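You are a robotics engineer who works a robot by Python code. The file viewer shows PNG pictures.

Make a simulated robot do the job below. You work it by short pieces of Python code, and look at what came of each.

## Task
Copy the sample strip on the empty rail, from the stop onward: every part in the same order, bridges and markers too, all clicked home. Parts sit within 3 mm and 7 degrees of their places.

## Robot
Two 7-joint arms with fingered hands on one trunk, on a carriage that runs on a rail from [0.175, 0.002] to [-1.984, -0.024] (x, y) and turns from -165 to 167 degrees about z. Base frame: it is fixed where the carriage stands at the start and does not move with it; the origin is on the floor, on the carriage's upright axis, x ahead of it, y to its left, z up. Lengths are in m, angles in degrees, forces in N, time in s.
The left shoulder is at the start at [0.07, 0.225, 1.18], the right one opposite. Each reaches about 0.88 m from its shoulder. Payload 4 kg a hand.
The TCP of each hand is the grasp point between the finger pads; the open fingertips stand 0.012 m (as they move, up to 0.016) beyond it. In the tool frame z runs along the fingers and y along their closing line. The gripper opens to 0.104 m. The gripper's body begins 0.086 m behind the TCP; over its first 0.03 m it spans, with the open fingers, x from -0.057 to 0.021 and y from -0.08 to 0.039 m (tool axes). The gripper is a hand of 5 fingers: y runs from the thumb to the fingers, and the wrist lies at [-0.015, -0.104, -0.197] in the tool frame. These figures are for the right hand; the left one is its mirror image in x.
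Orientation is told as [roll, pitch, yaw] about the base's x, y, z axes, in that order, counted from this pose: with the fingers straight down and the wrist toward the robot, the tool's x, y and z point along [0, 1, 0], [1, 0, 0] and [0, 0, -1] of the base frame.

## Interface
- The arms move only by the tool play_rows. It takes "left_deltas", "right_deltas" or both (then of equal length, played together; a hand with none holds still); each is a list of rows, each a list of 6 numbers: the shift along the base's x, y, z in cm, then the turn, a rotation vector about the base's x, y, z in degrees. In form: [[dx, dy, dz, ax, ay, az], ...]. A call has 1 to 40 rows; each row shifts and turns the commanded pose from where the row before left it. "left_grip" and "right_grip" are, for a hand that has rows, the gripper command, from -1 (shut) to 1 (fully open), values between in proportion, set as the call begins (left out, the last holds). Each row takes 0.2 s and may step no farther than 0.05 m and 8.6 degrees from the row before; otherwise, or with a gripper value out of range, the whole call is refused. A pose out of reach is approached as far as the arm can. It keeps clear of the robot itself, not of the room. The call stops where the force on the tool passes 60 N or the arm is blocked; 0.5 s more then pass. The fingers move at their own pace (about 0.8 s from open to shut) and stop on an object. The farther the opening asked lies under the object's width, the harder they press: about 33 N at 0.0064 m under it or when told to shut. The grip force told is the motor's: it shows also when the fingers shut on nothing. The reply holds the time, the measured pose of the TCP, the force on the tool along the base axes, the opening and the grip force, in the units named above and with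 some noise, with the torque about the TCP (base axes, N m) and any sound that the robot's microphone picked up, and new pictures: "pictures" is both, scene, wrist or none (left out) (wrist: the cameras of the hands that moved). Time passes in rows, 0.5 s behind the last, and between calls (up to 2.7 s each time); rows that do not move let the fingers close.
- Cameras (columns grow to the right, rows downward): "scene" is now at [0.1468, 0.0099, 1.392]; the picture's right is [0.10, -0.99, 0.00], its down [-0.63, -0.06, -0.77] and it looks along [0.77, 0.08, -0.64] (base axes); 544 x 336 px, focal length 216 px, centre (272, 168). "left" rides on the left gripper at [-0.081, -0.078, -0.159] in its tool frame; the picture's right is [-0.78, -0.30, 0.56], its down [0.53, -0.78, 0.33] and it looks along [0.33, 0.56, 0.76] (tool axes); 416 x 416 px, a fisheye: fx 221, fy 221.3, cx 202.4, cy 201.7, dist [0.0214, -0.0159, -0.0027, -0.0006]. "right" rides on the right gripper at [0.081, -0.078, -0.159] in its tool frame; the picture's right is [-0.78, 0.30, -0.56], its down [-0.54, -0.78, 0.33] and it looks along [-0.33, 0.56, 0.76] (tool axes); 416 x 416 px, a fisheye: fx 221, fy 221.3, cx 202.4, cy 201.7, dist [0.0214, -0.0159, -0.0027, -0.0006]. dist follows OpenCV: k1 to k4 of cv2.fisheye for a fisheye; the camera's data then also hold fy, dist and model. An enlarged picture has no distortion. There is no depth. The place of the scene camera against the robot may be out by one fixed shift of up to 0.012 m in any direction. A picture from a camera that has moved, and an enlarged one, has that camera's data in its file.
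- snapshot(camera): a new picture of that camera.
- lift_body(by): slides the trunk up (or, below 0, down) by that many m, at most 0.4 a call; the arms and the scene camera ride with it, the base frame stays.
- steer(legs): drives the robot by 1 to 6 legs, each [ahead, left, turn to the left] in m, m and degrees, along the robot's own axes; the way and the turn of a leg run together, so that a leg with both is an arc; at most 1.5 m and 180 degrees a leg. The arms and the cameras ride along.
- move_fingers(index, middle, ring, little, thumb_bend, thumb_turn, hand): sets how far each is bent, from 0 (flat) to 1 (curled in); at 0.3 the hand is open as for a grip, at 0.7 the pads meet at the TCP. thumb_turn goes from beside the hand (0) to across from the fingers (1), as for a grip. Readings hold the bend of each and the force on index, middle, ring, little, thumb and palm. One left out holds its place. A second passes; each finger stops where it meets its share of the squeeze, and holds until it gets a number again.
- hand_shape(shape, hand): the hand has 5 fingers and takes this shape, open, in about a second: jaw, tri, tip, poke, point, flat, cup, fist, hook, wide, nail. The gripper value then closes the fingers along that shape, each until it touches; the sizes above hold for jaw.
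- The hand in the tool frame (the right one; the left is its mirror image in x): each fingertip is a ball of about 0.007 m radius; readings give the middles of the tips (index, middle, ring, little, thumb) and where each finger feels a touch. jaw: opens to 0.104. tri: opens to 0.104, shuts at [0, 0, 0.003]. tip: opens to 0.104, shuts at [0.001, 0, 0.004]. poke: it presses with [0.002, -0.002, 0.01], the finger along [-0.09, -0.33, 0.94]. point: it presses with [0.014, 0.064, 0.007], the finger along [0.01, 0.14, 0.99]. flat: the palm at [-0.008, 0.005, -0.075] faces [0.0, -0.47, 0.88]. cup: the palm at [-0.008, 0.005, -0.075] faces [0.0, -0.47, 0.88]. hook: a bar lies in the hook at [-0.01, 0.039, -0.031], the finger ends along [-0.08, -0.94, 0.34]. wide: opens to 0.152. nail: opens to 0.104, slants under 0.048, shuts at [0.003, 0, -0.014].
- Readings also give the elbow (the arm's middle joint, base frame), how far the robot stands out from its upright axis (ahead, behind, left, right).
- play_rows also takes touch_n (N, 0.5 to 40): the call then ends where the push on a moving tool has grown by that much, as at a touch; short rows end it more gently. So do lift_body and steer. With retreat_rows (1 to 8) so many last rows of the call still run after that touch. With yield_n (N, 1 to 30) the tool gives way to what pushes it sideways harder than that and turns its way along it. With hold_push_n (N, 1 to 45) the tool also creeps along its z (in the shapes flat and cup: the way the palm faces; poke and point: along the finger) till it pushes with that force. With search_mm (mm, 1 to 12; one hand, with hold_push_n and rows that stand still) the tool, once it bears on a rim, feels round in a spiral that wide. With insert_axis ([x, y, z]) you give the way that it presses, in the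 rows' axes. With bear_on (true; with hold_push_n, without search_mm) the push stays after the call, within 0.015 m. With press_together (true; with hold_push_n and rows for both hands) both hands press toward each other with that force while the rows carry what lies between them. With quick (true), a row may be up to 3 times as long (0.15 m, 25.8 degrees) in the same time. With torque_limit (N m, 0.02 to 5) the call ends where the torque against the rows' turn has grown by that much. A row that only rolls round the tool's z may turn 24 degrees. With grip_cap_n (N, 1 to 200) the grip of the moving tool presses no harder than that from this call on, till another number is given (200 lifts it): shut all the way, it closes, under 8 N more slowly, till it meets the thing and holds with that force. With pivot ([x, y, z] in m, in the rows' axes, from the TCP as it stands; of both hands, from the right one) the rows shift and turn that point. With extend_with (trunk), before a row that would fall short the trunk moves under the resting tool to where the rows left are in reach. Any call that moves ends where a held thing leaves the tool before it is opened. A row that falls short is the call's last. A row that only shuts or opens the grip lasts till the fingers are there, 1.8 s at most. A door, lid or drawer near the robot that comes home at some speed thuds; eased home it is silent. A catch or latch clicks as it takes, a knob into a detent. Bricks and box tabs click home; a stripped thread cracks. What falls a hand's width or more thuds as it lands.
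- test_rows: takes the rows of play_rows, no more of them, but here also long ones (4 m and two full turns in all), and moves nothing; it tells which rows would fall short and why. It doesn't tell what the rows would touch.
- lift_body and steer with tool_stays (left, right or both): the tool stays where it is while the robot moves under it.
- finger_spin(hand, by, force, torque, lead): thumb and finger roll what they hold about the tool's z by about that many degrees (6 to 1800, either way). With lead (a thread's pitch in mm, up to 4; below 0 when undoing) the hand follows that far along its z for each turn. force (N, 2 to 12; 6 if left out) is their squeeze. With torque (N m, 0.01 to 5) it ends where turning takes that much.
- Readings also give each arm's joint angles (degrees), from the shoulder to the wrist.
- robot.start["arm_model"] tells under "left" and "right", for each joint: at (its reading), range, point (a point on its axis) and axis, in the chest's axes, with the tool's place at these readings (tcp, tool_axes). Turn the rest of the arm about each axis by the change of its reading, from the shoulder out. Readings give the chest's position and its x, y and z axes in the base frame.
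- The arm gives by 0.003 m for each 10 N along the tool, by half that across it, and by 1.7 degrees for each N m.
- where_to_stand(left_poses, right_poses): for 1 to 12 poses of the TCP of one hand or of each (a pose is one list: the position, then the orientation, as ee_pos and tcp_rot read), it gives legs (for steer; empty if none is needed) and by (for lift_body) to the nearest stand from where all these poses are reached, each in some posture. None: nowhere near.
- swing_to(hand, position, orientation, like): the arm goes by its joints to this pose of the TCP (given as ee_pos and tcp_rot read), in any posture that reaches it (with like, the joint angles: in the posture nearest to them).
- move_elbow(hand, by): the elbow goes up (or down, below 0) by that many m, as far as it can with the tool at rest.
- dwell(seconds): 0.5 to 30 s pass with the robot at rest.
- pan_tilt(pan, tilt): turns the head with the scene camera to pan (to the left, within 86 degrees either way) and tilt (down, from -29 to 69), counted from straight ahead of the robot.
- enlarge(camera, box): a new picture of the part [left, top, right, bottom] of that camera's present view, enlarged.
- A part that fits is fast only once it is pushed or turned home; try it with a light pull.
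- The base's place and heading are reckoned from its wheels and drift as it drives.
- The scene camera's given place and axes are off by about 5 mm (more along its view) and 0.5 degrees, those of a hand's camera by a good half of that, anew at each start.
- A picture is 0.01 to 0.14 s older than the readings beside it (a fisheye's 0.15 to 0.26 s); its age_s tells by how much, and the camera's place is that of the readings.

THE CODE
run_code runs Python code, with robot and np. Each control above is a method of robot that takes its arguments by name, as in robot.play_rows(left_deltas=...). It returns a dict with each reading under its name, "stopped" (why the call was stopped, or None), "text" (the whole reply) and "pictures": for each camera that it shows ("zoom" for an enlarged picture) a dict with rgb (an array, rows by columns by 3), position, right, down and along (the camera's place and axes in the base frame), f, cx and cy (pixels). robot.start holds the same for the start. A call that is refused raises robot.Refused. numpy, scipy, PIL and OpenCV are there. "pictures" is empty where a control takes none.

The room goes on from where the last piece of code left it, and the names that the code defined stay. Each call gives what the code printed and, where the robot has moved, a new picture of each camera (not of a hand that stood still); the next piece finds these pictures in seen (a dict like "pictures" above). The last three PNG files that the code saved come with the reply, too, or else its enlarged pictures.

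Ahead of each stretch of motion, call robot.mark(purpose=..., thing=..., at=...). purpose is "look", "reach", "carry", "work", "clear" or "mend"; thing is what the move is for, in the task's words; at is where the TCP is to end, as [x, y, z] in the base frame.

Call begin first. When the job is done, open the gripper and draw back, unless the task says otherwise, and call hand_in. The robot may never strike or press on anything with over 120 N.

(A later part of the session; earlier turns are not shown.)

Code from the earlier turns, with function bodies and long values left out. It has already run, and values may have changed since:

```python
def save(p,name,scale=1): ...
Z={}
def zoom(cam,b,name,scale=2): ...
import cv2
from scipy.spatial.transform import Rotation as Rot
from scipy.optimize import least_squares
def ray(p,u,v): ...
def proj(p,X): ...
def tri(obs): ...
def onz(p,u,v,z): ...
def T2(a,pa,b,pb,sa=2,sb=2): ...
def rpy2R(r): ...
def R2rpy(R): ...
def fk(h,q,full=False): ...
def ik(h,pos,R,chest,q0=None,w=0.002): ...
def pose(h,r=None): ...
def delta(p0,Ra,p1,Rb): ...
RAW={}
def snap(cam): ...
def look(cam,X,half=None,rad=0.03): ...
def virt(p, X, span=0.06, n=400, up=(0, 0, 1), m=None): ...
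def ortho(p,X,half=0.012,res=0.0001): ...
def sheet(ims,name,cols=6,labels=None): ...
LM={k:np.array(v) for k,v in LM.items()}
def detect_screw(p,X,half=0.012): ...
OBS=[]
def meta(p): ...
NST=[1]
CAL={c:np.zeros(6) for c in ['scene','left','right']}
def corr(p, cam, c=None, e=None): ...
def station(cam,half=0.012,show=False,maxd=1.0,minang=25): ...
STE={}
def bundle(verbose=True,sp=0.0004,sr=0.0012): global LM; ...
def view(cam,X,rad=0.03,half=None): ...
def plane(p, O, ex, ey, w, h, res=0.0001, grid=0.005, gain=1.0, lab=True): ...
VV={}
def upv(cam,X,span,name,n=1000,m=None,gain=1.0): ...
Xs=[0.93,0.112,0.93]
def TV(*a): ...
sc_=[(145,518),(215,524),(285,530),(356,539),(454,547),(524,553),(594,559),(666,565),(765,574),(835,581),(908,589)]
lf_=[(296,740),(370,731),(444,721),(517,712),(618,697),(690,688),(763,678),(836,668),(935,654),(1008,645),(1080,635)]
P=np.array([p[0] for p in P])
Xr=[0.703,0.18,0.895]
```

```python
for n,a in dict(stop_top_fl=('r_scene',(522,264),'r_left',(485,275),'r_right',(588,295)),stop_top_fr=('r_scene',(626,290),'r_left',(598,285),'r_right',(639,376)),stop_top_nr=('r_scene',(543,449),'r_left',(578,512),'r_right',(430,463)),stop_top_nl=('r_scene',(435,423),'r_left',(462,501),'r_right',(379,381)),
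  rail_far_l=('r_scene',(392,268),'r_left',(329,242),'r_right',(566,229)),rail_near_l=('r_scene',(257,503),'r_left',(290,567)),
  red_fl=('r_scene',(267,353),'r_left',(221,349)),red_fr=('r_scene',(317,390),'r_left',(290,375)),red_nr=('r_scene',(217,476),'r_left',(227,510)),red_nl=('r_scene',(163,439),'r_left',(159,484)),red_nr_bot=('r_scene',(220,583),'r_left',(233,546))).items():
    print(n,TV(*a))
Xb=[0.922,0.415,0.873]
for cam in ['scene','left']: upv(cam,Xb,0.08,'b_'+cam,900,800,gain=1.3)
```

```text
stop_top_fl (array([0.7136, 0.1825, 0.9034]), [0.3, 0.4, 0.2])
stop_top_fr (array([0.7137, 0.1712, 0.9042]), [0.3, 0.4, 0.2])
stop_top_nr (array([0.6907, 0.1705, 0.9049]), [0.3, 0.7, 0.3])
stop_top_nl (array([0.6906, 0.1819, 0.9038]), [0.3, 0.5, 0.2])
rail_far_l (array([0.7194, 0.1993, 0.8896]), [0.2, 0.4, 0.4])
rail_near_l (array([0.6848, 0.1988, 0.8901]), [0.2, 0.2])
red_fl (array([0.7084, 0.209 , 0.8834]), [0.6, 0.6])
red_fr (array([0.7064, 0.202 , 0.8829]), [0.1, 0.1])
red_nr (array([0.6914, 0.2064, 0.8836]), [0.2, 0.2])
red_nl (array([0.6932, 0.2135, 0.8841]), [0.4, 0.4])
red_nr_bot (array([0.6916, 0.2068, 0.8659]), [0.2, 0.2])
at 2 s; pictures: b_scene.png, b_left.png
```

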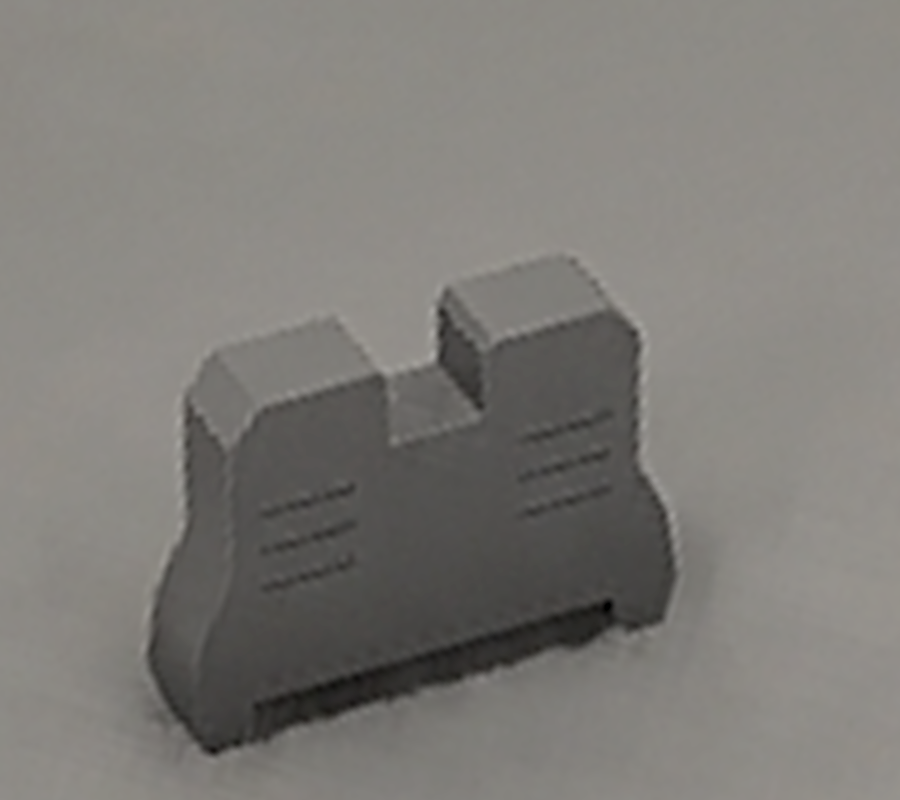

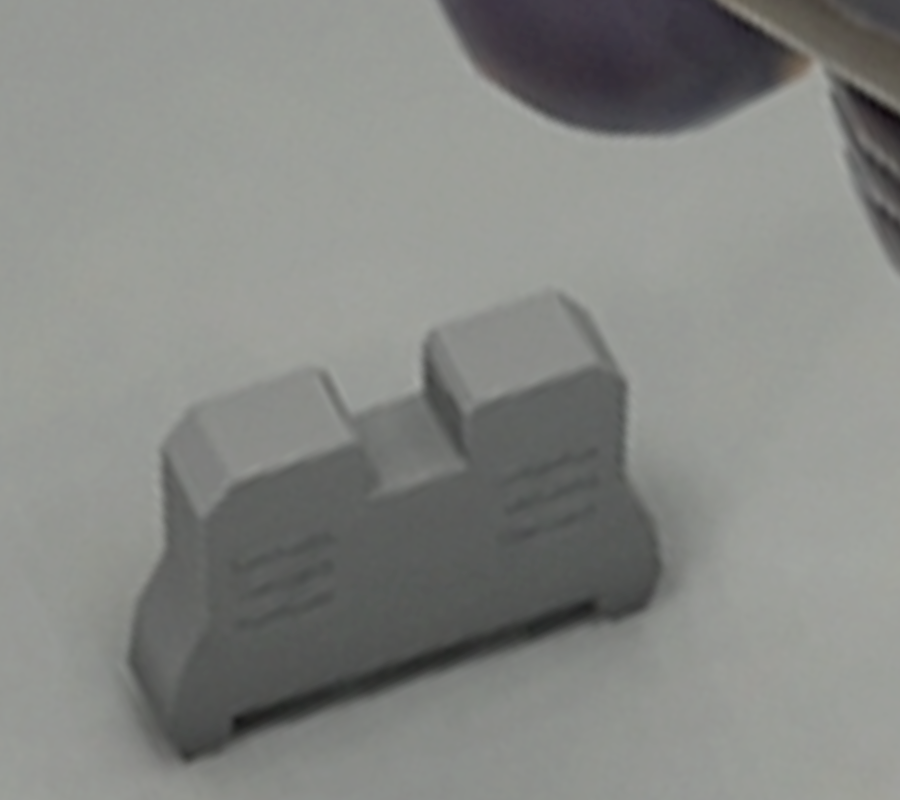

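```python
def old(name,cam,s):
    q=corr(Z[name],cam,e=np.array([-0.0009,0.0004,0,0,0,0]));q=dict(q);q['f']=q['f']*s;q['cx']*=s;q['cy']*=s
    q['rgb']=cv2.resize(q['rgb'],None,fx=s,fy=s,interpolation=cv2.INTER_CUBIC);VV[name]=q
old('r_lrack','right',2.5);old('l_rrack','left',2.5);old('l_loose','left',2.5)
for n in ['lbr','rbr','lrack','rrack','loose']: old(n,'scene',2)
for n,a in dict(ch_near=('b_scene',(253,703),'b_left',(230,717),'r_lrack',(810,199),'lbr',(496,434)),ch_far=('b_scene',(612,599),'b_left',(595,598),'r_lrack',(953,228),'lbr',(636,358)),
  top_near_r=('b_scene',(264,408),'b_left',(232,484),'lbr',(465,298)),top_far_r=('b_scene',(614,309),'b_left',(596,364),'lbr',(602,226)),top_far_l=('b_scene',(564,253),'b_left',(555,288),'lbr',(571,210)),top_near_l=('b_scene',(216,350),'b_left',(192,405),'lbr',(436,283)),
  foot_near=('b_scene',(208,752),'b_left',(185,758),'lbr',(482,461)),foot_far=('b_scene',(663,624),'b_left',(642,610),'r_lrack',(972,243))).items():
    print(n,TV(*a))
a=TV('b_scene',(253,703),'b_left',(230,717),'r_lrack',(810,199),'lbr',(496,434))[0];b=TV('b_scene',(612,599),'b_left',(595,598),'r_lrack',(953,228),'lbr',(636,358))[0]
ex=b-a;ex[2]=0;print(np.linalg.norm(ex),np.degrees(np.arctan2(ex[1],ex[0])));ex/=np.linalg.norm(ex)
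O=(a+b)/2
im1=plane(VV['b_scene_raw'],O+[0,0,0.015],ex,[0,0,1],0.06,0.05,gain=1.3)
# block profile, right face of the left rack's grey block
th=np.radians(0.68);EX=np.array([np.cos(th),np.sin(th),0]);EY=np.array([-np.sin(th),np.cos(th),0]);EZ=np.array([0,0,1.])
for cam in ['scene','left']: upv(cam,[0.703,0.32,0.885],0.13,'lr_'+cam,1100,800)
sheet([im1],'prof.png',1)
```

```text
ch_near (array([0.8916, 0.416 , 0.8579]), [0.3, 0.6, 0.5, 0.3])
ch_far (array([0.9222, 0.3981, 0.8576]), [0.2, 0.8, 0.6, 0.0])
top_near_r (array([0.8912, 0.4146, 0.8906]), [0.7, 0.5, 0.2])
top_far_r (array([0.9211, 0.398 , 0.8898]), [0.6, 0.6, 0.1])
top_far_l (array([0.9259, 0.4061, 0.89  ]), [0.4, 0.4, 0.1])
top_near_l (array([0.8963, 0.4229, 0.8903]), [0.4, 0.5, 0.2])
foot_near (array([0.8876, 0.4182, 0.8543]), [0.4, 0.4, 0.0])
foot_far (array([0.9258, 0.3953, 0.8543]), [0.6, 0.8, 0.5])
0.03548849927033004 -30.234668949687663
at 2 s; pictures: lr_scene.png, lr_left.png, prof.png
```

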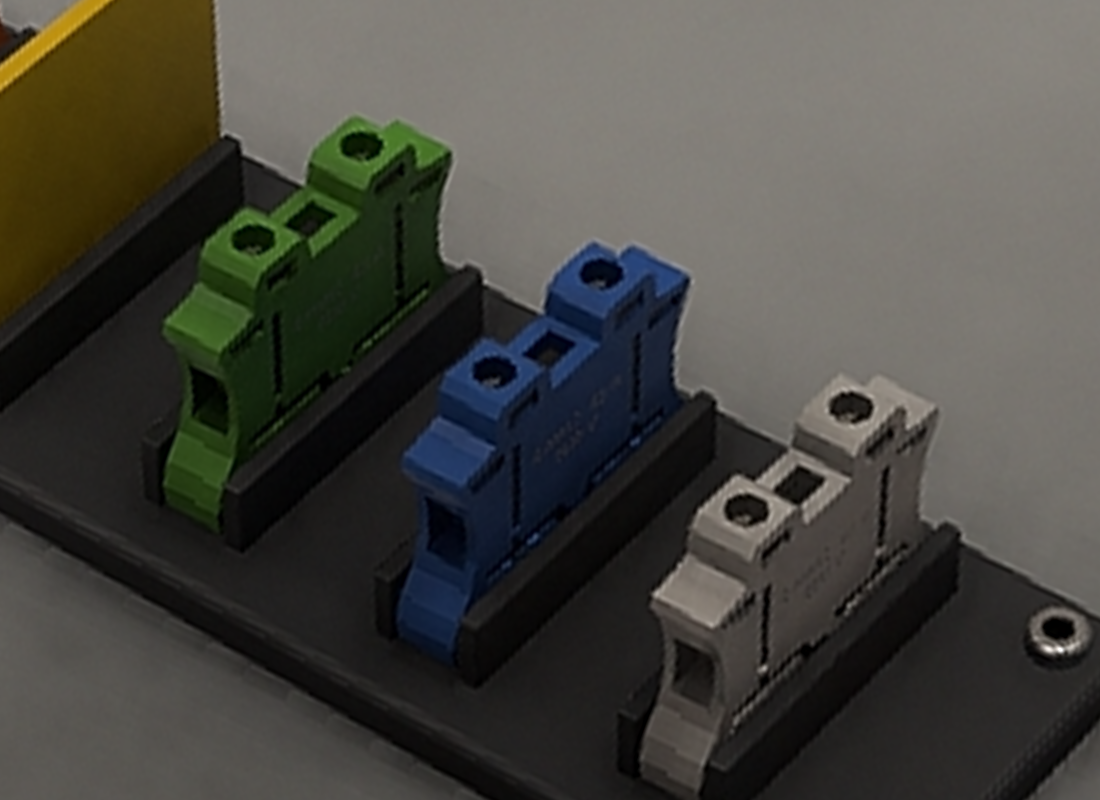

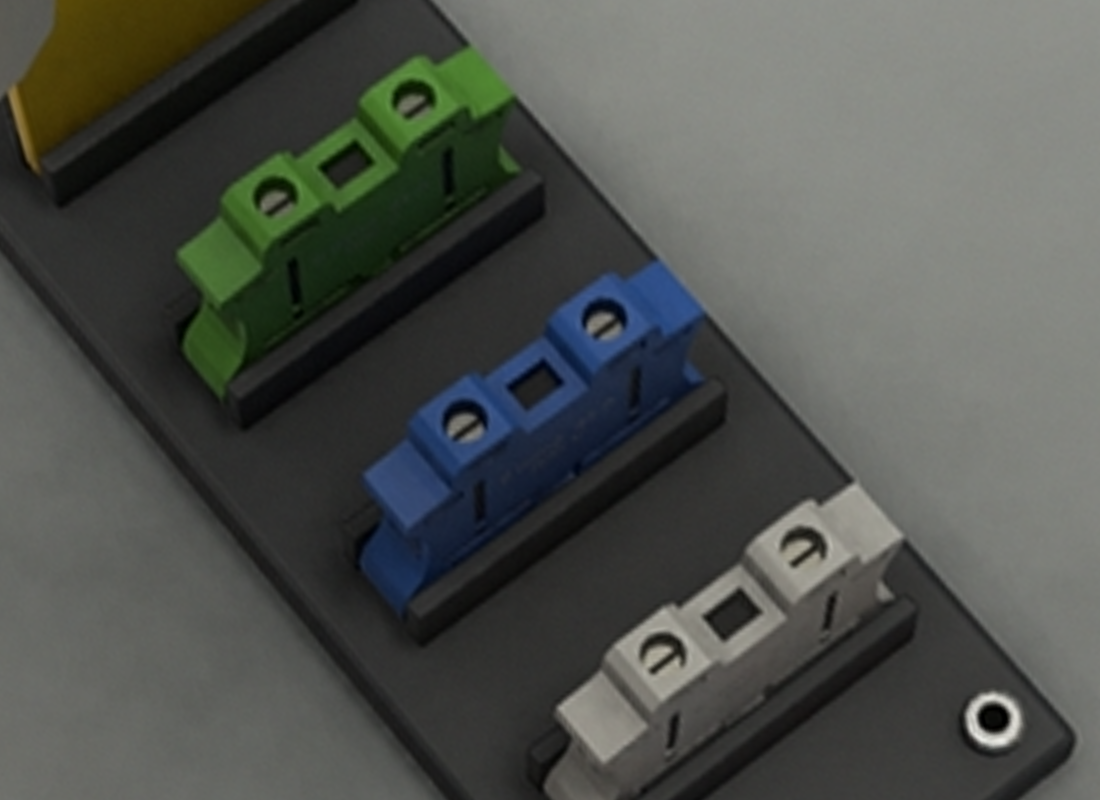

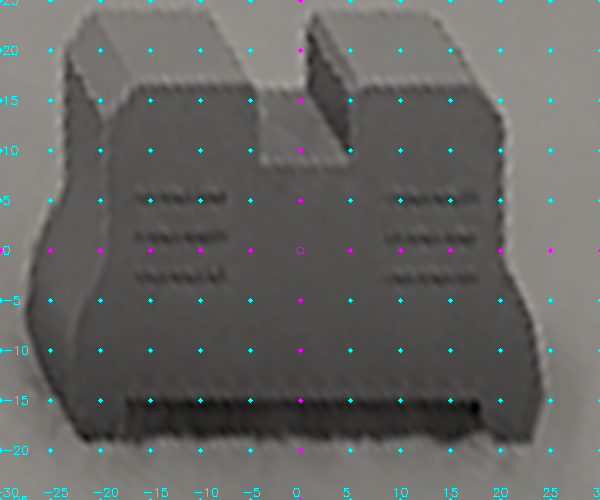

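```python
G={}
for n,a in dict(grey_n=('lr_scene',(747,510),'lr_left',(661,653),'r_lrack',(648,632)),grey_f=('lr_scene',(851,407),'lr_left',(803,545),'r_lrack',(722,602)),
 blue_n=('lr_scene',(493,372),'lr_left',(465,421),'r_lrack',(471,515)),blue_f=('lr_scene',(601,273),'lr_left',(603,318),'r_lrack',(554,488)),
 green_n=('lr_scene',(253,239),'lr_left',(276,196),'r_lrack',(282,390)),green_f=('lr_scene',(362,147),'lr_left',(413,99),'r_lrack',(372,367))).items():
    G[n]=TV(*a);print(n,G[n])
Cg=(G['green_n'][0]+G['green_f'][0])/2;Cy=(G['grey_n'][0]+G['grey_f'][0])/2
im1=plane(VV['r_lrack'],Cy-EY*0.0043-[0,0,0.02],EX,EZ,0.065,0.055,gain=1.3)
im2=plane(VV['r_lrack'],Cg-EY*0.0043-[0,0,0.02],EX,EZ,0.065,0.055,gain=1.3)
im3=plane(VV['r_lrack'],Cg+EY*(0.0367-0.0016)-[0,0,0.015],EX,EZ,0.065,0.055,gain=1.3)
p=view('scene',Cg+EY*0.0367-[0,0,0.015],0.04)
im4=plane(p,Cg+EY*(0.0367-0.0016)-[0,0,0.015],EX,EZ,0.065,0.055,gain=1.3)
sheet([im1,im2,im3,im4],'prof.png',2)
```

```text
grey_n (array([0.6905, 0.2826, 0.9005]), [0.4, 0.7, 0.3])
grey_f (array([0.7111, 0.2831, 0.9003]), [0.4, 0.5, 0.2])
blue_n (array([0.69  , 0.3183, 0.9008]), [0.2, 0.4, 0.3])
blue_f (array([0.7104, 0.3186, 0.9009]), [0.3, 0.6, 0.3])
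green_n (array([0.6898, 0.3543, 0.9008]), [0.2, 0.5, 0.4])
green_f (array([0.71  , 0.3546, 0.9007]), [0.4, 0.6, 0.2])
at 2 s; pictures: prof.png
```

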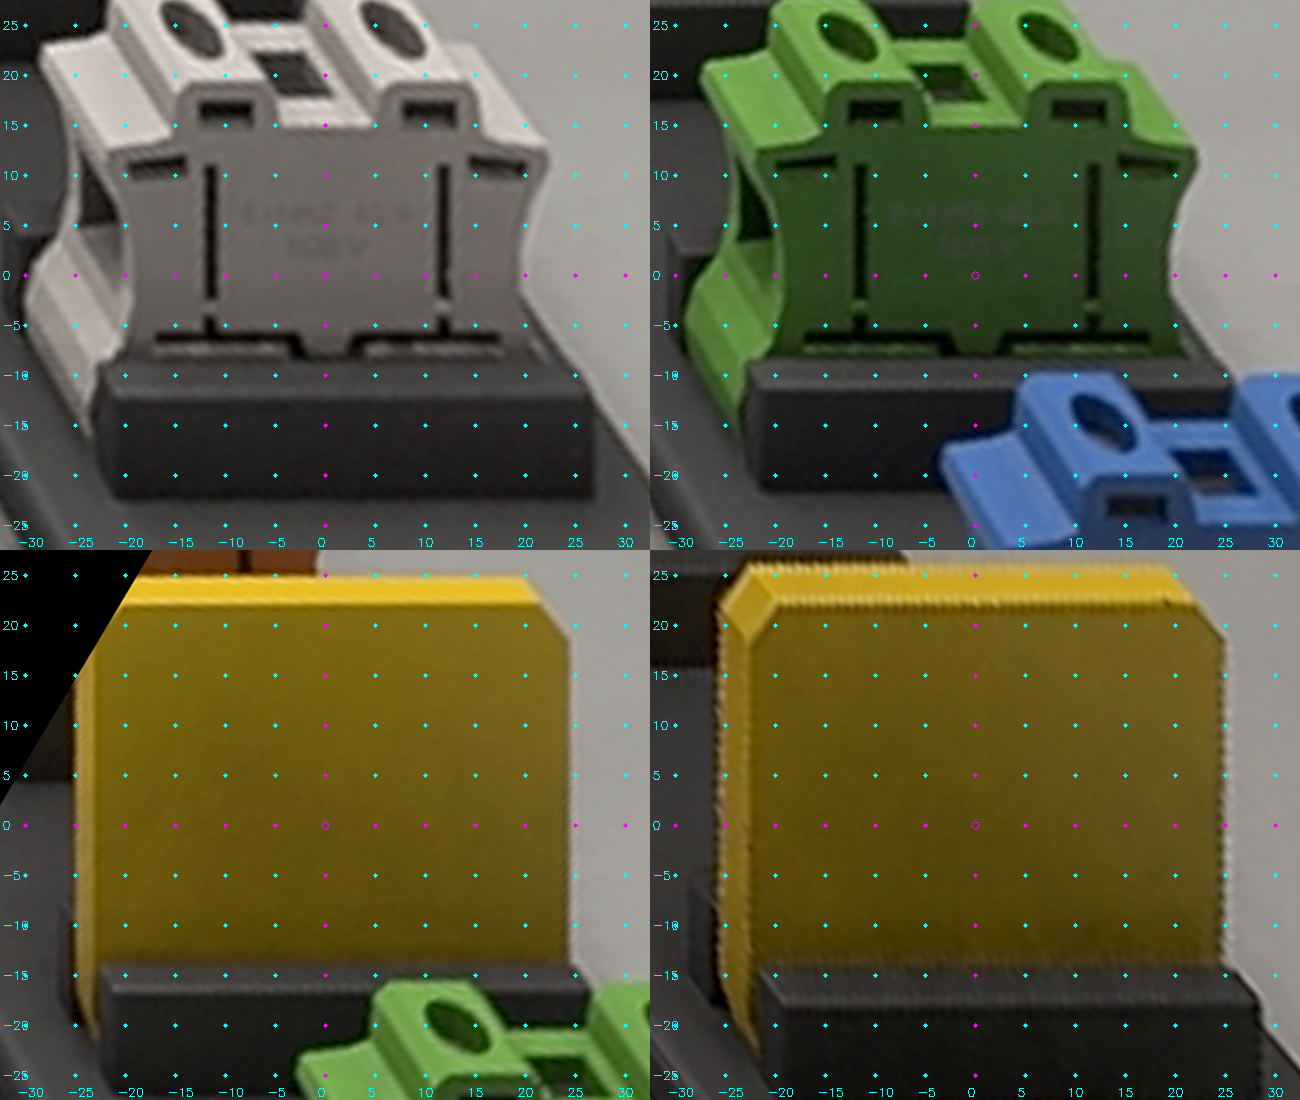

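```python
robot.mark(purpose='reach',thing='first end bracket',at=[0.909,0.411,0.882])
last=robot.hand_shape(shape='tip',hand='left')
print(last['text'])
```

```text
time: 3.0
left_ee_pos: [0.6617, 0.2485, 1.1873]
left_tcp_rot: [-0.1, 0.0, -0.2]
left_ft_force: [0.3, 0.0, -0.2]
left_torque: [0.01, -0.01, 0.02]
left_opening: 0.1033
left_gripper_force: 0.1
left_shape: tip
left_bend: [0.31, 0.92, 0.93, 0.93, 0.3, 0.97]
left_finger forces: [0.0, 0.1, 0.1, 0.0, 0.1, 0.0]
left_fingertips: [[-0.0013, 0.0582, 0.0034], [0.0092, -0.0028, -0.0447], [0.0246, -0.007, -0.0528], [0.0372, -0.0096, -0.0569], [-0.0005, -0.0591, 0.0023]]
left_joint angles: [80.5, 48.7, -36.1, 116.7, 69.2, -115.2, 49.3]
left_elbow: [0.4732, 0.4728, 1.1593]
right_ee_pos: [0.6652, -0.1498, 1.1549]
right_tcp_rot: [0.0, 0.0, -0.2]
right_ft_force: [0.3, 0.0, 0.9]
right_torque: [-0.03, 0.0, 0.0]
right_opening: 0.1038
right_gripper_force: 0.1
right_shape: jaw
right_bend: [0.3, 0.3, 0.3, 0.3, 0.3, 0.97]
right_finger forces: [0.0, 0.0, 0.0, 0.0, 0.0, 0.0]
right_fingertips: [[0.0054, 0.0574, 0.0026], [-0.011, 0.059, 0.0043], [-0.0276, 0.0588, 0.0004], [-0.0432, 0.0565, -0.0192], [0.0001, -0.0592, 0.0022]]
right_joint angles: [90.8, 41.6, -57.2, 118.5, -110.6, 107.8, -114.1]
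right_elbow: [0.5018, -0.4336, 1.195]
trunk travel left (down, up): [-0.675, 0.265]
robot x, y, heading: [0.1664, 0.0023, -0.0]
stands out: [0.574, 2.374, 0.553, 0.514]
chest position: [0.1678, 0.0015, 1.1799]
chest axes: [[1.0, -0.0039, -0.0001], [0.0039, 1.0, 0.0], [0.0001, 0.0, 1.0]]
head pan, tilt: [5.8, 39.6]
at 3 s; pictures: scene
```

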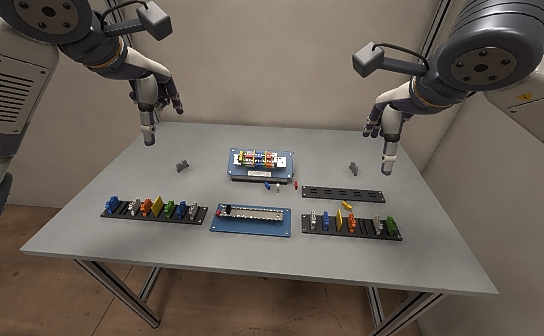

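```python
MS={'left':[],'right':[]}
def camM(p):
    M=np.array([p['right'],p['down'],p['along']]).T;U,_,Vt=np.linalg.svd(M);return U@Vt
def addmount(h,r,p):
    P,R=pose(h,r);MS[h].append((R.T@(p['position']-P),R.T@camM(p)))
def mount(h):
    t=[];Rs=[]
    for hh in MS:
        for a,b in MS[hh]:
            if hh!=h:
                Sx=np.diag([-1,1,1.]);a=Sx@a;b=Sx@b@Sx
            t.append(a);Rs.append(b)
    return np.mean(t,0),Rot.from_matrix(np.array(Rs)).mean().as_matrix()
for h in MS:
    addmount(h,robot.start,robot.start['pictures'][h]);snap(h);addmount(h,last,RAW[h])
def tcp(h,fresh=True):
    if fresh: snap(h)
    p=RAW[h];t,M=mount(h);R=camM(p)@M.T
    return p['position']-R@t,R
def gval(w): return float(np.clip(2*w/0.104-1,-1,1))
def path_rows(p0,Ra,pts,Rb,vmax=0.045,wmax=7.0,rad=0.04,turn=(0.0,1.0),nmin=2):
    # polyline with rounded corners, eased in and out; the turn runs over the share turn[0]..turn[1] of the way
    W=[np.array(p0,float)]+[np.array(p,float) for p in pts];C=[W[0]]
    for i in range(1,len(W)-1):
        a,b,c=W[i-1],W[i],W[i+1];la=np.linalg.norm(b-a);lb=np.linalg.norm(c-b)
        if la<1e-6 or lb<1e-6: continue
        A=b+(a-b)/la*min(rad,la*(0.5 if i>1 else 0.8));B=b+(c-b)/lb*min(rad,lb*(0.5 if i<len(W)-2 else 0.8))
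        for t in np.linspace(0,1,12): C.append((1-t)**2*A+2*t*(1-t)*b+t*t*B)
    C.append(W[-1]);C=np.array(C);s=np.r_[0,np.cumsum(np.linalg.norm(np.diff(C,axis=0),axis=1)+1e-9)];L=s[-1]
    rv=Rot.from_matrix(Rb@Ra.T).as_rotvec();A=np.degrees(np.linalg.norm(rv))
    for n in range(nmin,200):
        w=np.minimum(np.minimum(np.arange(1,n+1)-0.3,(np.arange(n,0,-1)-0.4)*0.8),2.5);u=np.r_[0,np.cumsum(w)/w.sum()]
        g=np.clip((u-turn[0])/(turn[1]-turn[0]),0,1)
        if np.diff(u).max()*L<=vmax and np.diff(g).max()*A<=wmax: break
    Pp=np.stack([np.interp(u*L,s,C[:,k]) for k in range(3)],1)
    return [list(map(float,np.r_[(Pp[i+1]-Pp[i])*100,np.degrees(rv)*(g[i+1]-g[i])])) for i in range(n)]
def brief(r,h):
    P,R=tcp(h);addmount(h,r,RAW[h])
    print(h,'t',r['time'],'stop',r['stopped'],'tcp',P,'rpy',np.round(R2rpy(R),2),'F',r[h+'_ft_force'],'T',r[h+'_torque'],'open',r[h+'_opening'],'gf',r[h+'_gripper_force'],'ff',r[h+'_finger forces'])
    known=('time:','left_','right_','trunk','robot x','stands','chest','head')
    for l in r['text'].split('\n'):
        if not l.startswith(known) or 'touch' in l: print('   >>',l)
    return P,R
def play(h,rows,w=None,**kw):
    global last
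    a={h+'_deltas':rows}
    if w is not None: a[h+'_grip']=gval(w)
    last=robot.play_rows(**a,**kw);return brief(last,h)
def go(h,pts,rpy=None,w=None,R=None,vmax=0.045,rad=0.04,turn=(0,1),nmin=2,**kw):
    p0,Ra=tcp(h);Rb=R if R is not None else (Ra if rpy is None else rpy2R(rpy))
    return play(h,path_rows(p0,Ra,pts,Rb,vmax=vmax,rad=rad,turn=turn,nmin=nmin),w,**kw)
def tips(h,r=None):
    r=r or last;P,R=tcp(h,False);f=np.array(r[h+'_fingertips']);return P+R@f[0],P+R@f[4]
print(mount('left'),tcp('left'),tcp('right'))
p0,Ra=tcp('left');rows=path_rows(p0,Ra,[[0.905,0.41,0.99],[0.909,0.411,0.925]],rpy2R([0,0,-30.2]))
print(len(rows),robot.test_rows(left_deltas=rows)['text'])
```

```text
(array([-0.0814, -0.0775, -0.1594]), array([[-0.7762,  0.5345,  0.3343],
       [-0.2961, -0.7773,  0.5551],
       [ 0.5566,  0.3319,  0.7616]])) (array([0.662 , 0.2481, 1.1864]), array([[ 0.0024,  1.    , -0.0005],
       [ 1.    , -0.0024, -0.0004],
       [-0.0004, -0.0005, -1.    ]])) (array([ 0.6655, -0.1506,  1.1538]), array([[ 0.0029,  1.    ,  0.0008],
       [ 1.    , -0.0029, -0.0003],
       [-0.0003,  0.0008, -1.    ]]))
12 every row is in reach
left fingertips at the last pose, as now bent (base frame): [[0.958, 0.381, 0.923], [0.911, 0.42, 0.971], [0.915, 0.436, 0.979], [0.92, 0.448, 0.983], [0.858, 0.441, 0.924]]
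at 3 s; pictures: scene
```

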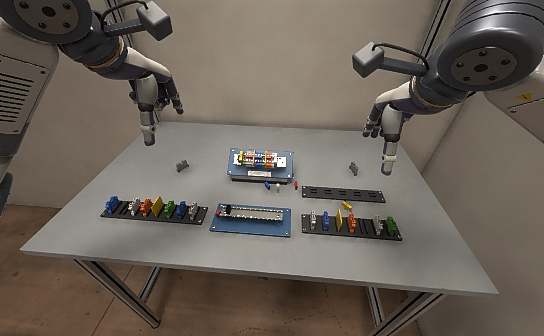

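```python
P,R=play('left',rows,w=0.056)
print(last['text'])
print(station('left',show=True,minang=20),station('scene'))
e=bundle(2)
```

```text
left t 6.0 stop None tcp [0.9096 0.4093 0.9265] rpy [ -0.09  -0.01 -30.31] F [-0.1, -0.4, 0.1] T [-0.04, -0.04, 0.0] open 0.055 gf 0.0 ff [0.0, 0.0, 0.1, 0.0, 0.1, 0.0]
   >> left joints allow a turn about the tool's z of: [10.0, -110.0]
time: 6.0
left_ee_pos: [0.9088, 0.41, 0.9272]
left_tcp_rot: [-0.1, 0.0, -30.4]
left_ft_force: [-0.1, -0.4, 0.1]
left_torque: [-0.04, -0.04, 0.0]
left_opening: 0.055
left_gripper_force: 0.0
left_shape: tip
left_bend: [0.49, 0.93, 0.95, 0.96, 0.49, 1.0]
left_finger forces: [0.0, 0.0, 0.1, 0.0, 0.1, 0.0]
left_fingertips: [[-0.0006, 0.0337, 0.004], [0.0083, -0.0025, -0.047], [0.0245, -0.0069, -0.0547], [0.0365, -0.0085, -0.0607], [-0.0003, -0.0364, 0.0036]]
left_joint angles: [70.8, 35.3, -42.4, 35.0, 75.7, -67.9, -42.7]
left_elbow: [0.515, 0.4112, 1.1017]
right_ee_pos: [0.665, -0.1497, 1.155]
right_tcp_rot: [0.0, 0.0, -0.2]
right_ft_force: [-0.4, 0.1, 0.5]
right_torque: [0.0, 0.03, 0.02]
right_opening: 0.1038
right_gripper_force: 0.1
right_shape: jaw
right_bend: [0.3, 0.3, 0.3, 0.3, 0.3, 0.97]
right_finger forces: [0.0, 0.1, 0.0, 0.0, 0.0, 0.0]
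right_fingertips: [[0.0054, 0.0574, 0.0026], [-0.011, 0.059, 0.0043], [-0.0276, 0.0588, 0.0004], [-0.0432, 0.0565, -0.0192], [0.0001, -0.0592, 0.0022]]
right_joint angles: [90.7, 41.6, -57.3, 118.7, -110.8, 107.7, -114.0]
right_elbow: [0.5007, -0.4371, 1.1936]
left joints allow a turn about the tool's z of: [10.0, -110.0]
trunk travel left (down, up): [-0.675, 0.265]
robot x, y, heading: [0.1664, 0.0023, -0.0]
stands out: [0.792, 2.374, 0.532, 0.515]
chest position: [0.1678, 0.0021, 1.1818]
chest axes: [[1.0, -0.0039, 0.0001], [0.0039, 1.0, 0.0], [-0.0001, 0.0, 1.0]]
head pan, tilt: [5.8, 39.6]
('left4', 0) ('scene5', 14)
scene [-2.4   3.53  1.74] [-0.18  0.11 -0.21] +- [2.5 3.1 4. ]
left [-0.98 -2.6  -0.37] [ 0.13 -0.12 -0.33] +- [2.6 2.5 2.2]
right [-1.64  1.68 -0.2 ] [-0.13 -0.12  0.12] +- [2.6 2.5 2.3]
base [-0.0006  0.0002  0.0001]
res mm: median 0.06 max 0.22 []
BL [0.742  0.2138 0.8645] [3.5 3.6 6.9]
BLf [ 0.8519 -0.0463  0.8639] [4.7 3.2 7. ]
BLn [ 0.8181 -0.0467  0.8636] [4.3 3.1 7. ]
BR [0.7446 0.0063 0.8638] [3.5 2.8 6.9]
BRf [ 0.8546 -0.2995  0.8632] [5.  5.7 7.3]
BRn [ 0.8208 -0.2999  0.8629] [4.6 5.7 7.3]
FL [0.6623 0.2129 0.8643] [2.9 3.6 6.9]
FR [0.6647 0.0054 0.8638] [2.8 2.8 6.9]
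LLn [0.6736 0.5557 0.8661] [3.4 7.7 7.2]
LRf [0.7255 0.2615 0.8646] [3.4 4.1 6.9]
LRn [0.6777 0.2609 0.8645] [3.  4.1 6.9]
RLf [ 0.7291 -0.0447  0.8636] [3.4 3.1 6.9]
RLn [ 0.6813 -0.0452  0.8636] [3.  3.  6.9]
RRn [ 0.6848 -0.3053  0.8617] [3.4 5.8 7.4]
RS [0.7042 0.0317 0.8855] [3.1 2.7 6.6]
left0 [-0.22  0.05  0.17] [ 0.01  0.03 -0.01]
left2 [ 0.26 -0.06 -0.14] [-0.01 -0.04  0.02]
right0 [-0.05 -0.01  0.03] [ 0.02 -0.    0.  ]
right3 [ 0.01  0.02 -0.06] [-0.02  0.01 -0.01]
scene0 [ 0.26 -0.04 -0.14] [-0.   -0.01 -0.01]
scene1 [-0.1   0.    0.06] [-0.    0.01  0.01]
scene5 [-0.16  0.04  0.07] [0.   0.01 0.  ]
at 7 s; pictures: scene, left, 176_zoom.png, 177_zoom.png, 178_zoom.png
```

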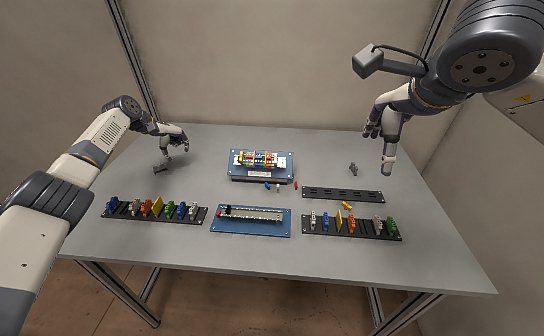

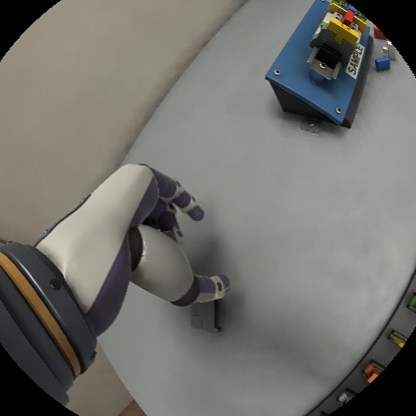

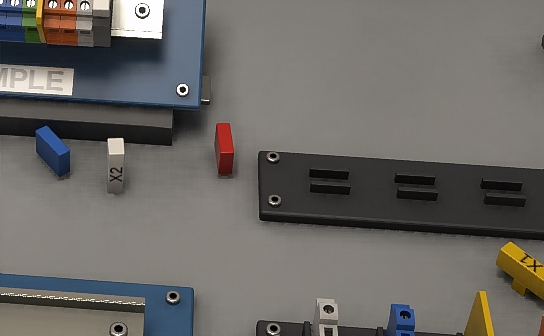

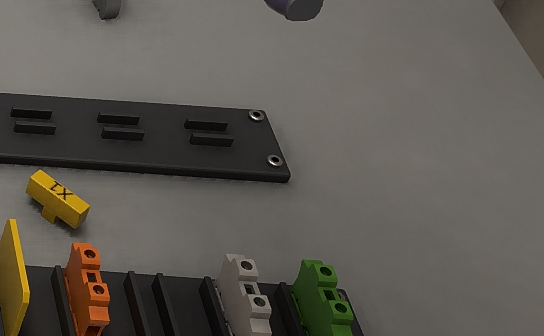

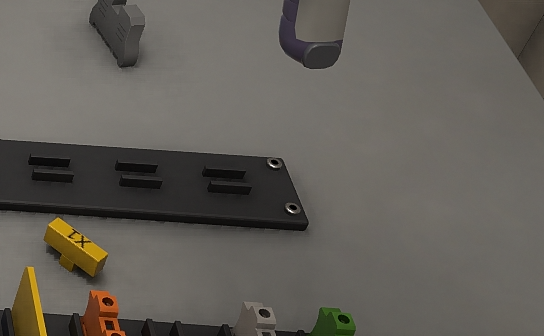

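```python
upv('scene',[0.90,0.44,0.885],0.2,'b2_scene',1000,800,gain=1.2)
upv('left',[0.90,0.44,0.885],0.2,'b2_left',1000,800,gain=1.2)
print(np.round(rows,2))
```

```text
[[ 0.84  0.56 -0.68  0.   -0.   -0.89]
 [ 2.04  1.36 -1.64  0.   -0.   -2.15]
 [ 2.99  1.99 -2.42  0.   -0.   -3.17]
 [ 2.99  1.99 -2.42  0.   -0.   -3.17]
 [ 2.99  1.99 -2.42  0.   -0.   -3.17]
 [ 2.99  1.99 -2.42  0.   -0.   -3.17]
 [ 2.99  1.99 -2.42  0.   -0.   -3.17]
 [ 2.99  1.99 -2.42  0.   -0.   -3.17]
 [ 2.66  1.75 -2.89  0.   -0.   -3.17]
 [ 1.01  0.61 -3.37  0.   -0.   -2.63]
 [ 0.15  0.05 -2.21  0.   -0.   -1.62]
 [ 0.05  0.01 -0.83  0.   -0.   -0.61]]
at 7 s; pictures: b2_scene.png, b2_left.png
```

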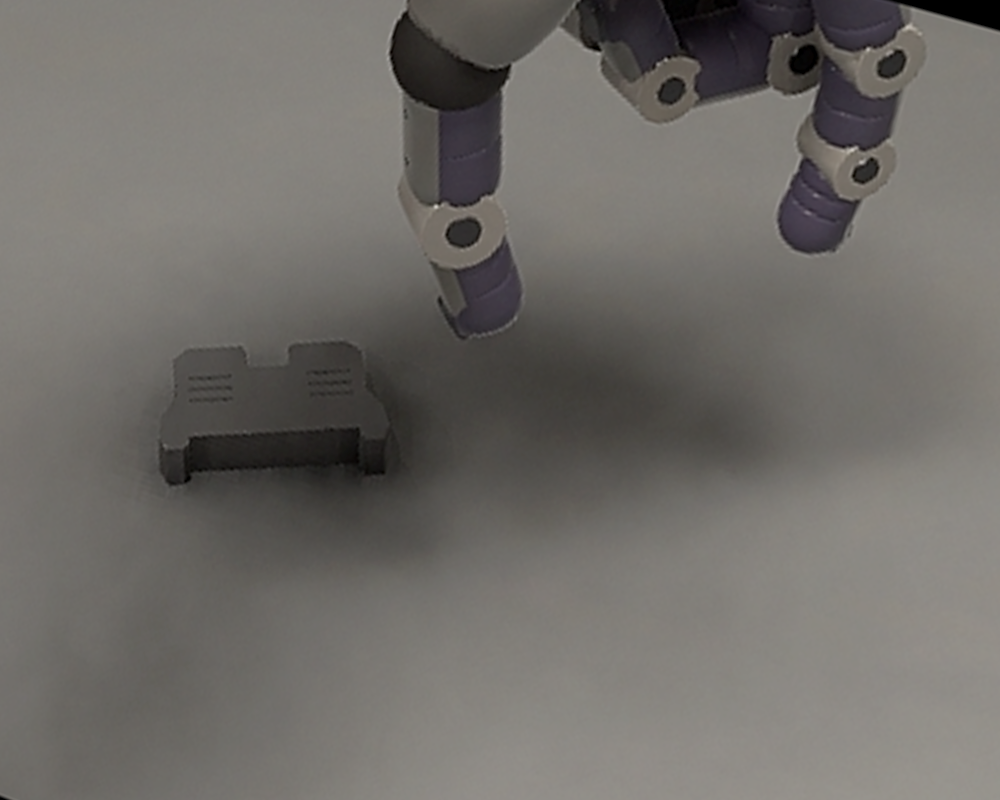

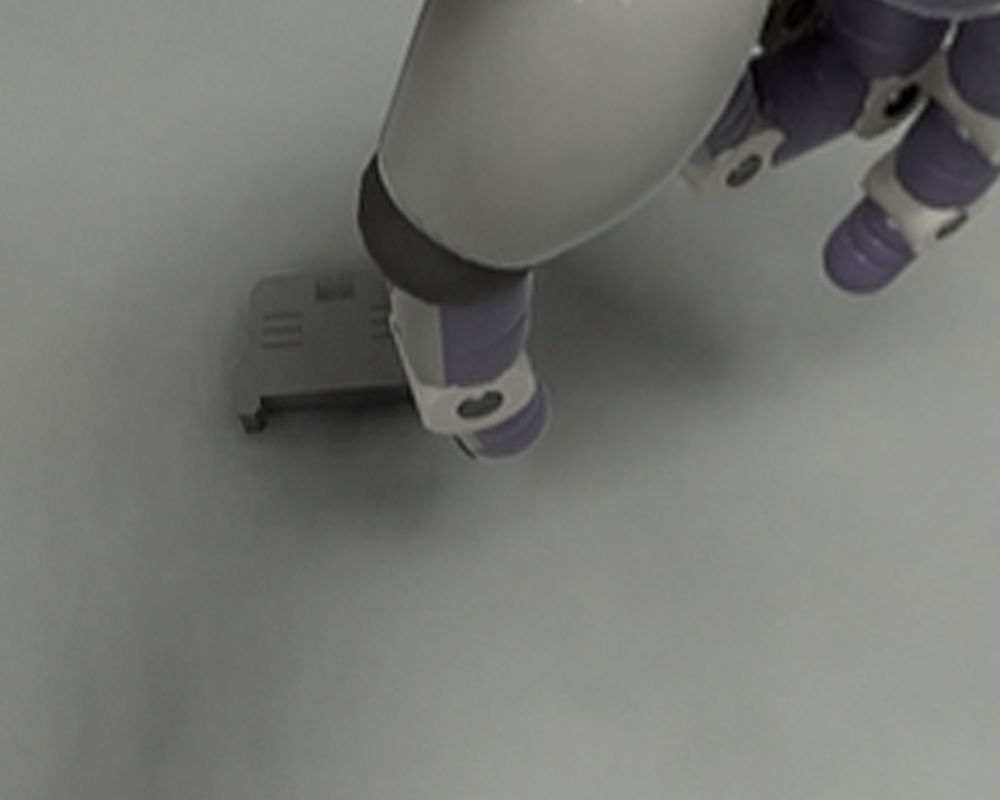

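```python
upv('scene',[0.885,0.475,0.862],0.075,'b3_scene',1000,700,gain=1.5)
upv('left',[0.885,0.475,0.862],0.075,'b3_left',1000,700,gain=1.5)
print(onz(VV['b2_scene'],275,400,0.8645),onz(VV['b2_left'],335,340,0.8645))
ti,tt=tips('left');print(ti,tt)
upv('left',(ti+tt)/2,0.11,'tips_left',1000,700,gain=1.2)
```

```text
[0.8963 0.4952 0.8645] [0.9022 0.4863 0.8645]
[0.9387 0.3917 0.9227] [0.8783 0.4274 0.923 ]
at 7 s; pictures: b3_scene.png, b3_left.png, tips_left.png
```

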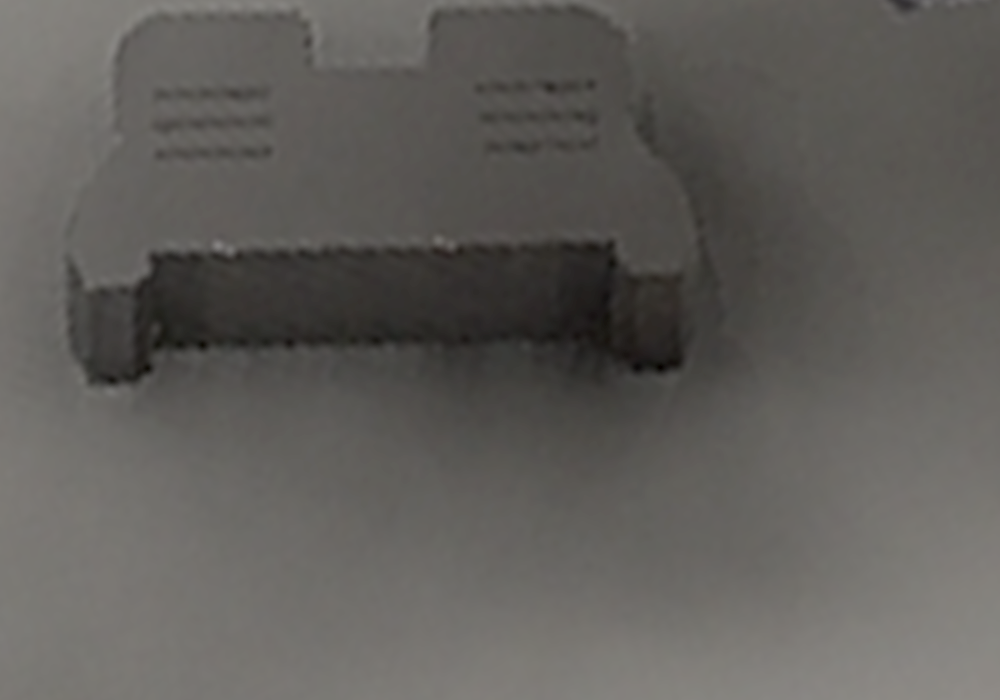

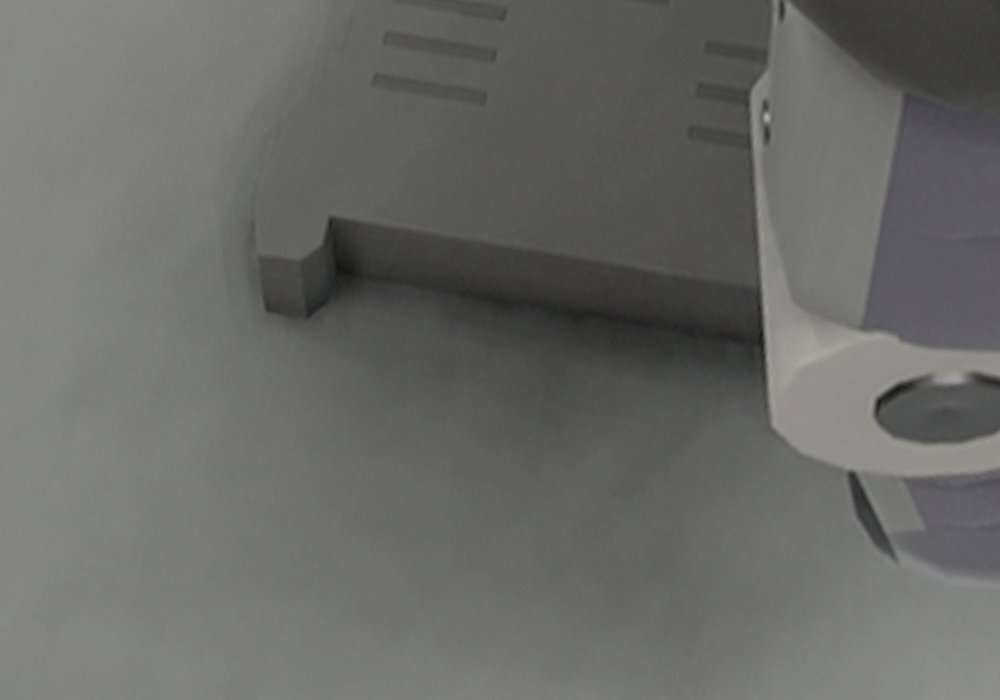

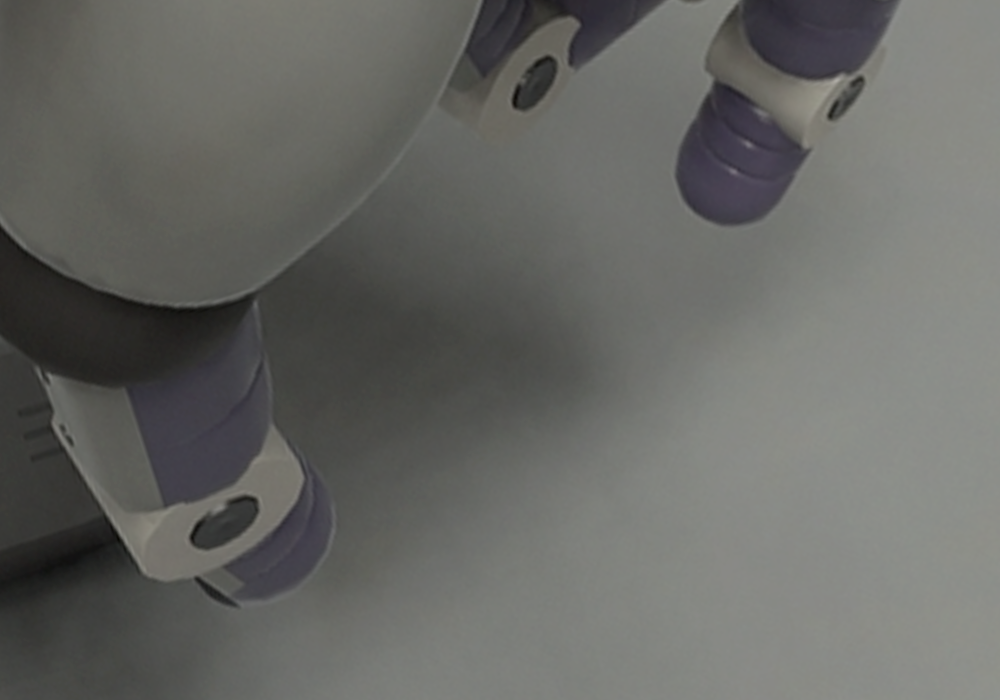

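```python
for n,a in dict(chl=('b3_scene',(150,253),'b3_left',(329,216)),foot=('b3_scene',(84,288),'b3_left',(259,256)),foot2=('b3_scene',(134,286),'b3_left',(302,259)),g1=('b3_scene',(272,152),'b3_left',(486,98)),g2=('b3_scene',(484,149),'b3_left',(688,132)),footb=('b3_scene',(88,382),'b3_left',(267,312))).items():
    print(n,TV(*a))
def circ(q,X,r,col=(255,0,0)):
    X=np.array(X);u,v=proj(q,X);rp=r*q['f']/((X-q['position'])@q['along'])
    cv2.circle(q['rgb'],(int(round(u*4)),int(round(v*4))),int(round(rp*4)),col,1,cv2.LINE_AA,2)
q1=upv('scene',(ti+tt)/2,0.11,'tips_scene',1000,700,gain=1.2)
q2=VV['tips_left']
for q,n in [(q1,'tips_scene'),(q2,'tips_left')]:
    circ(q,ti,0.007);circ(q,tt,0.008);save(q,n+'.png');print(proj(q,ti),proj(q,tt))
```

```text
chl (array([0.8806, 0.4986, 0.8607]), [5.7, 5.7])
foot (array([0.8744, 0.4997, 0.8602]), [5.9, 5.9])
foot2 (array([0.8767, 0.4969, 0.8606]), [5.6, 5.6])
g1 (array([0.8962, 0.499 , 0.8617]), [6.0, 6.0])
g2 (array([0.9045, 0.4848, 0.8645]), [5.9, 5.9])
footb (array([0.8745, 0.4996, 0.8516]), [5.8, 5.8])
[782.6488 276.7132] [208.6995 425.53  ]
[722.2444 184.7243] [246.1467 538.7821]
at 7 s; pictures: tips_scene.png, tips_left.png
```

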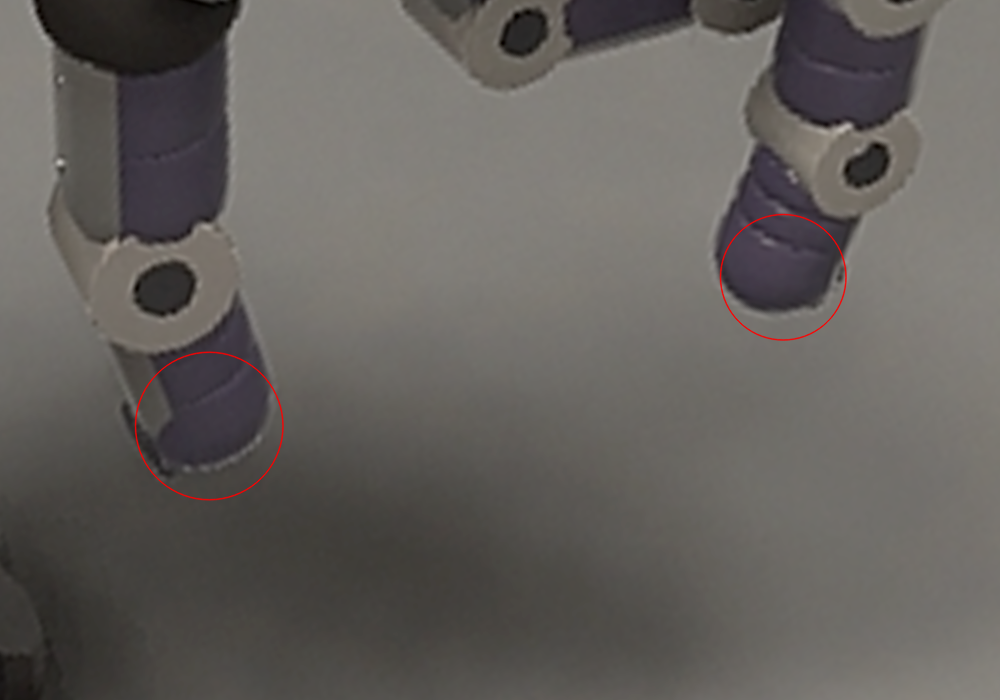

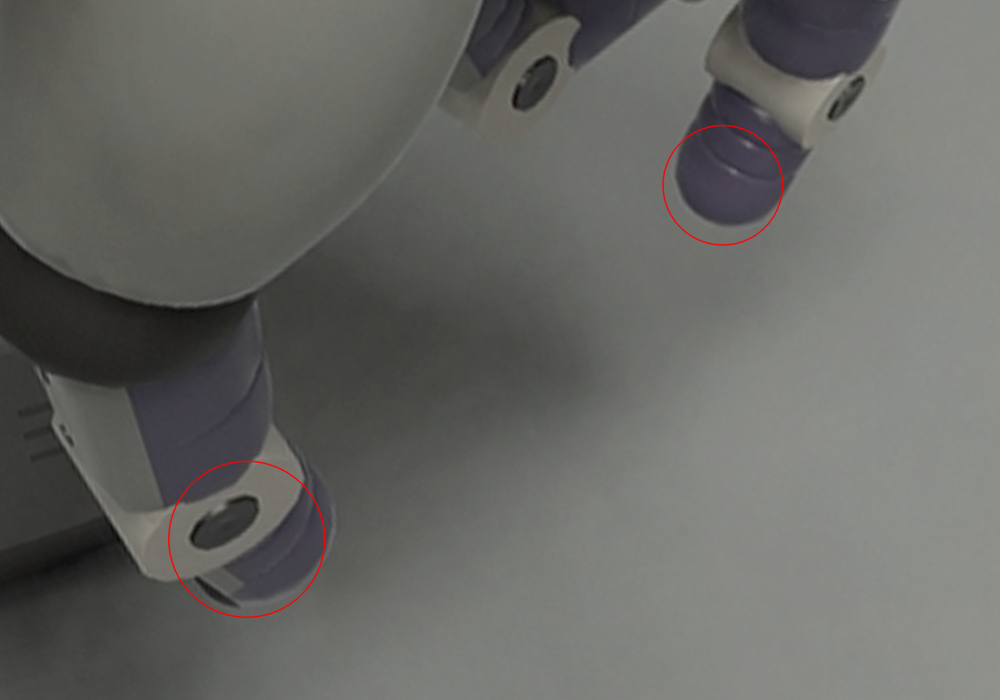

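```python
last=robot.dwell(seconds=1.0)
P,R=brief(last,'left')
upv('scene',[0.89,0.49,0.862],0.16,'b4_scene',1000,700,gain=1.5)
upv('left',[0.89,0.49,0.862],0.16,'b4_left',1000,700,gain=1.5)
print(VV['b4_scene_raw']['age_s'],VV['b4_left_raw']['age_s'])
```

```text
left t 7.5 stop None tcp [0.9099 0.4092 0.9266] rpy [ -0.1   -0.02 -30.32] F [0.0, 0.5, -0.2] T [0.01, 0.0, 0.0] open 0.055 gf 0.1 ff [0.0, 0.0, 0.1, 0.0, 0.0, 0.0]
0.04 0.227
at 8 s; pictures: scene, b4_scene.png, b4_left.png
```

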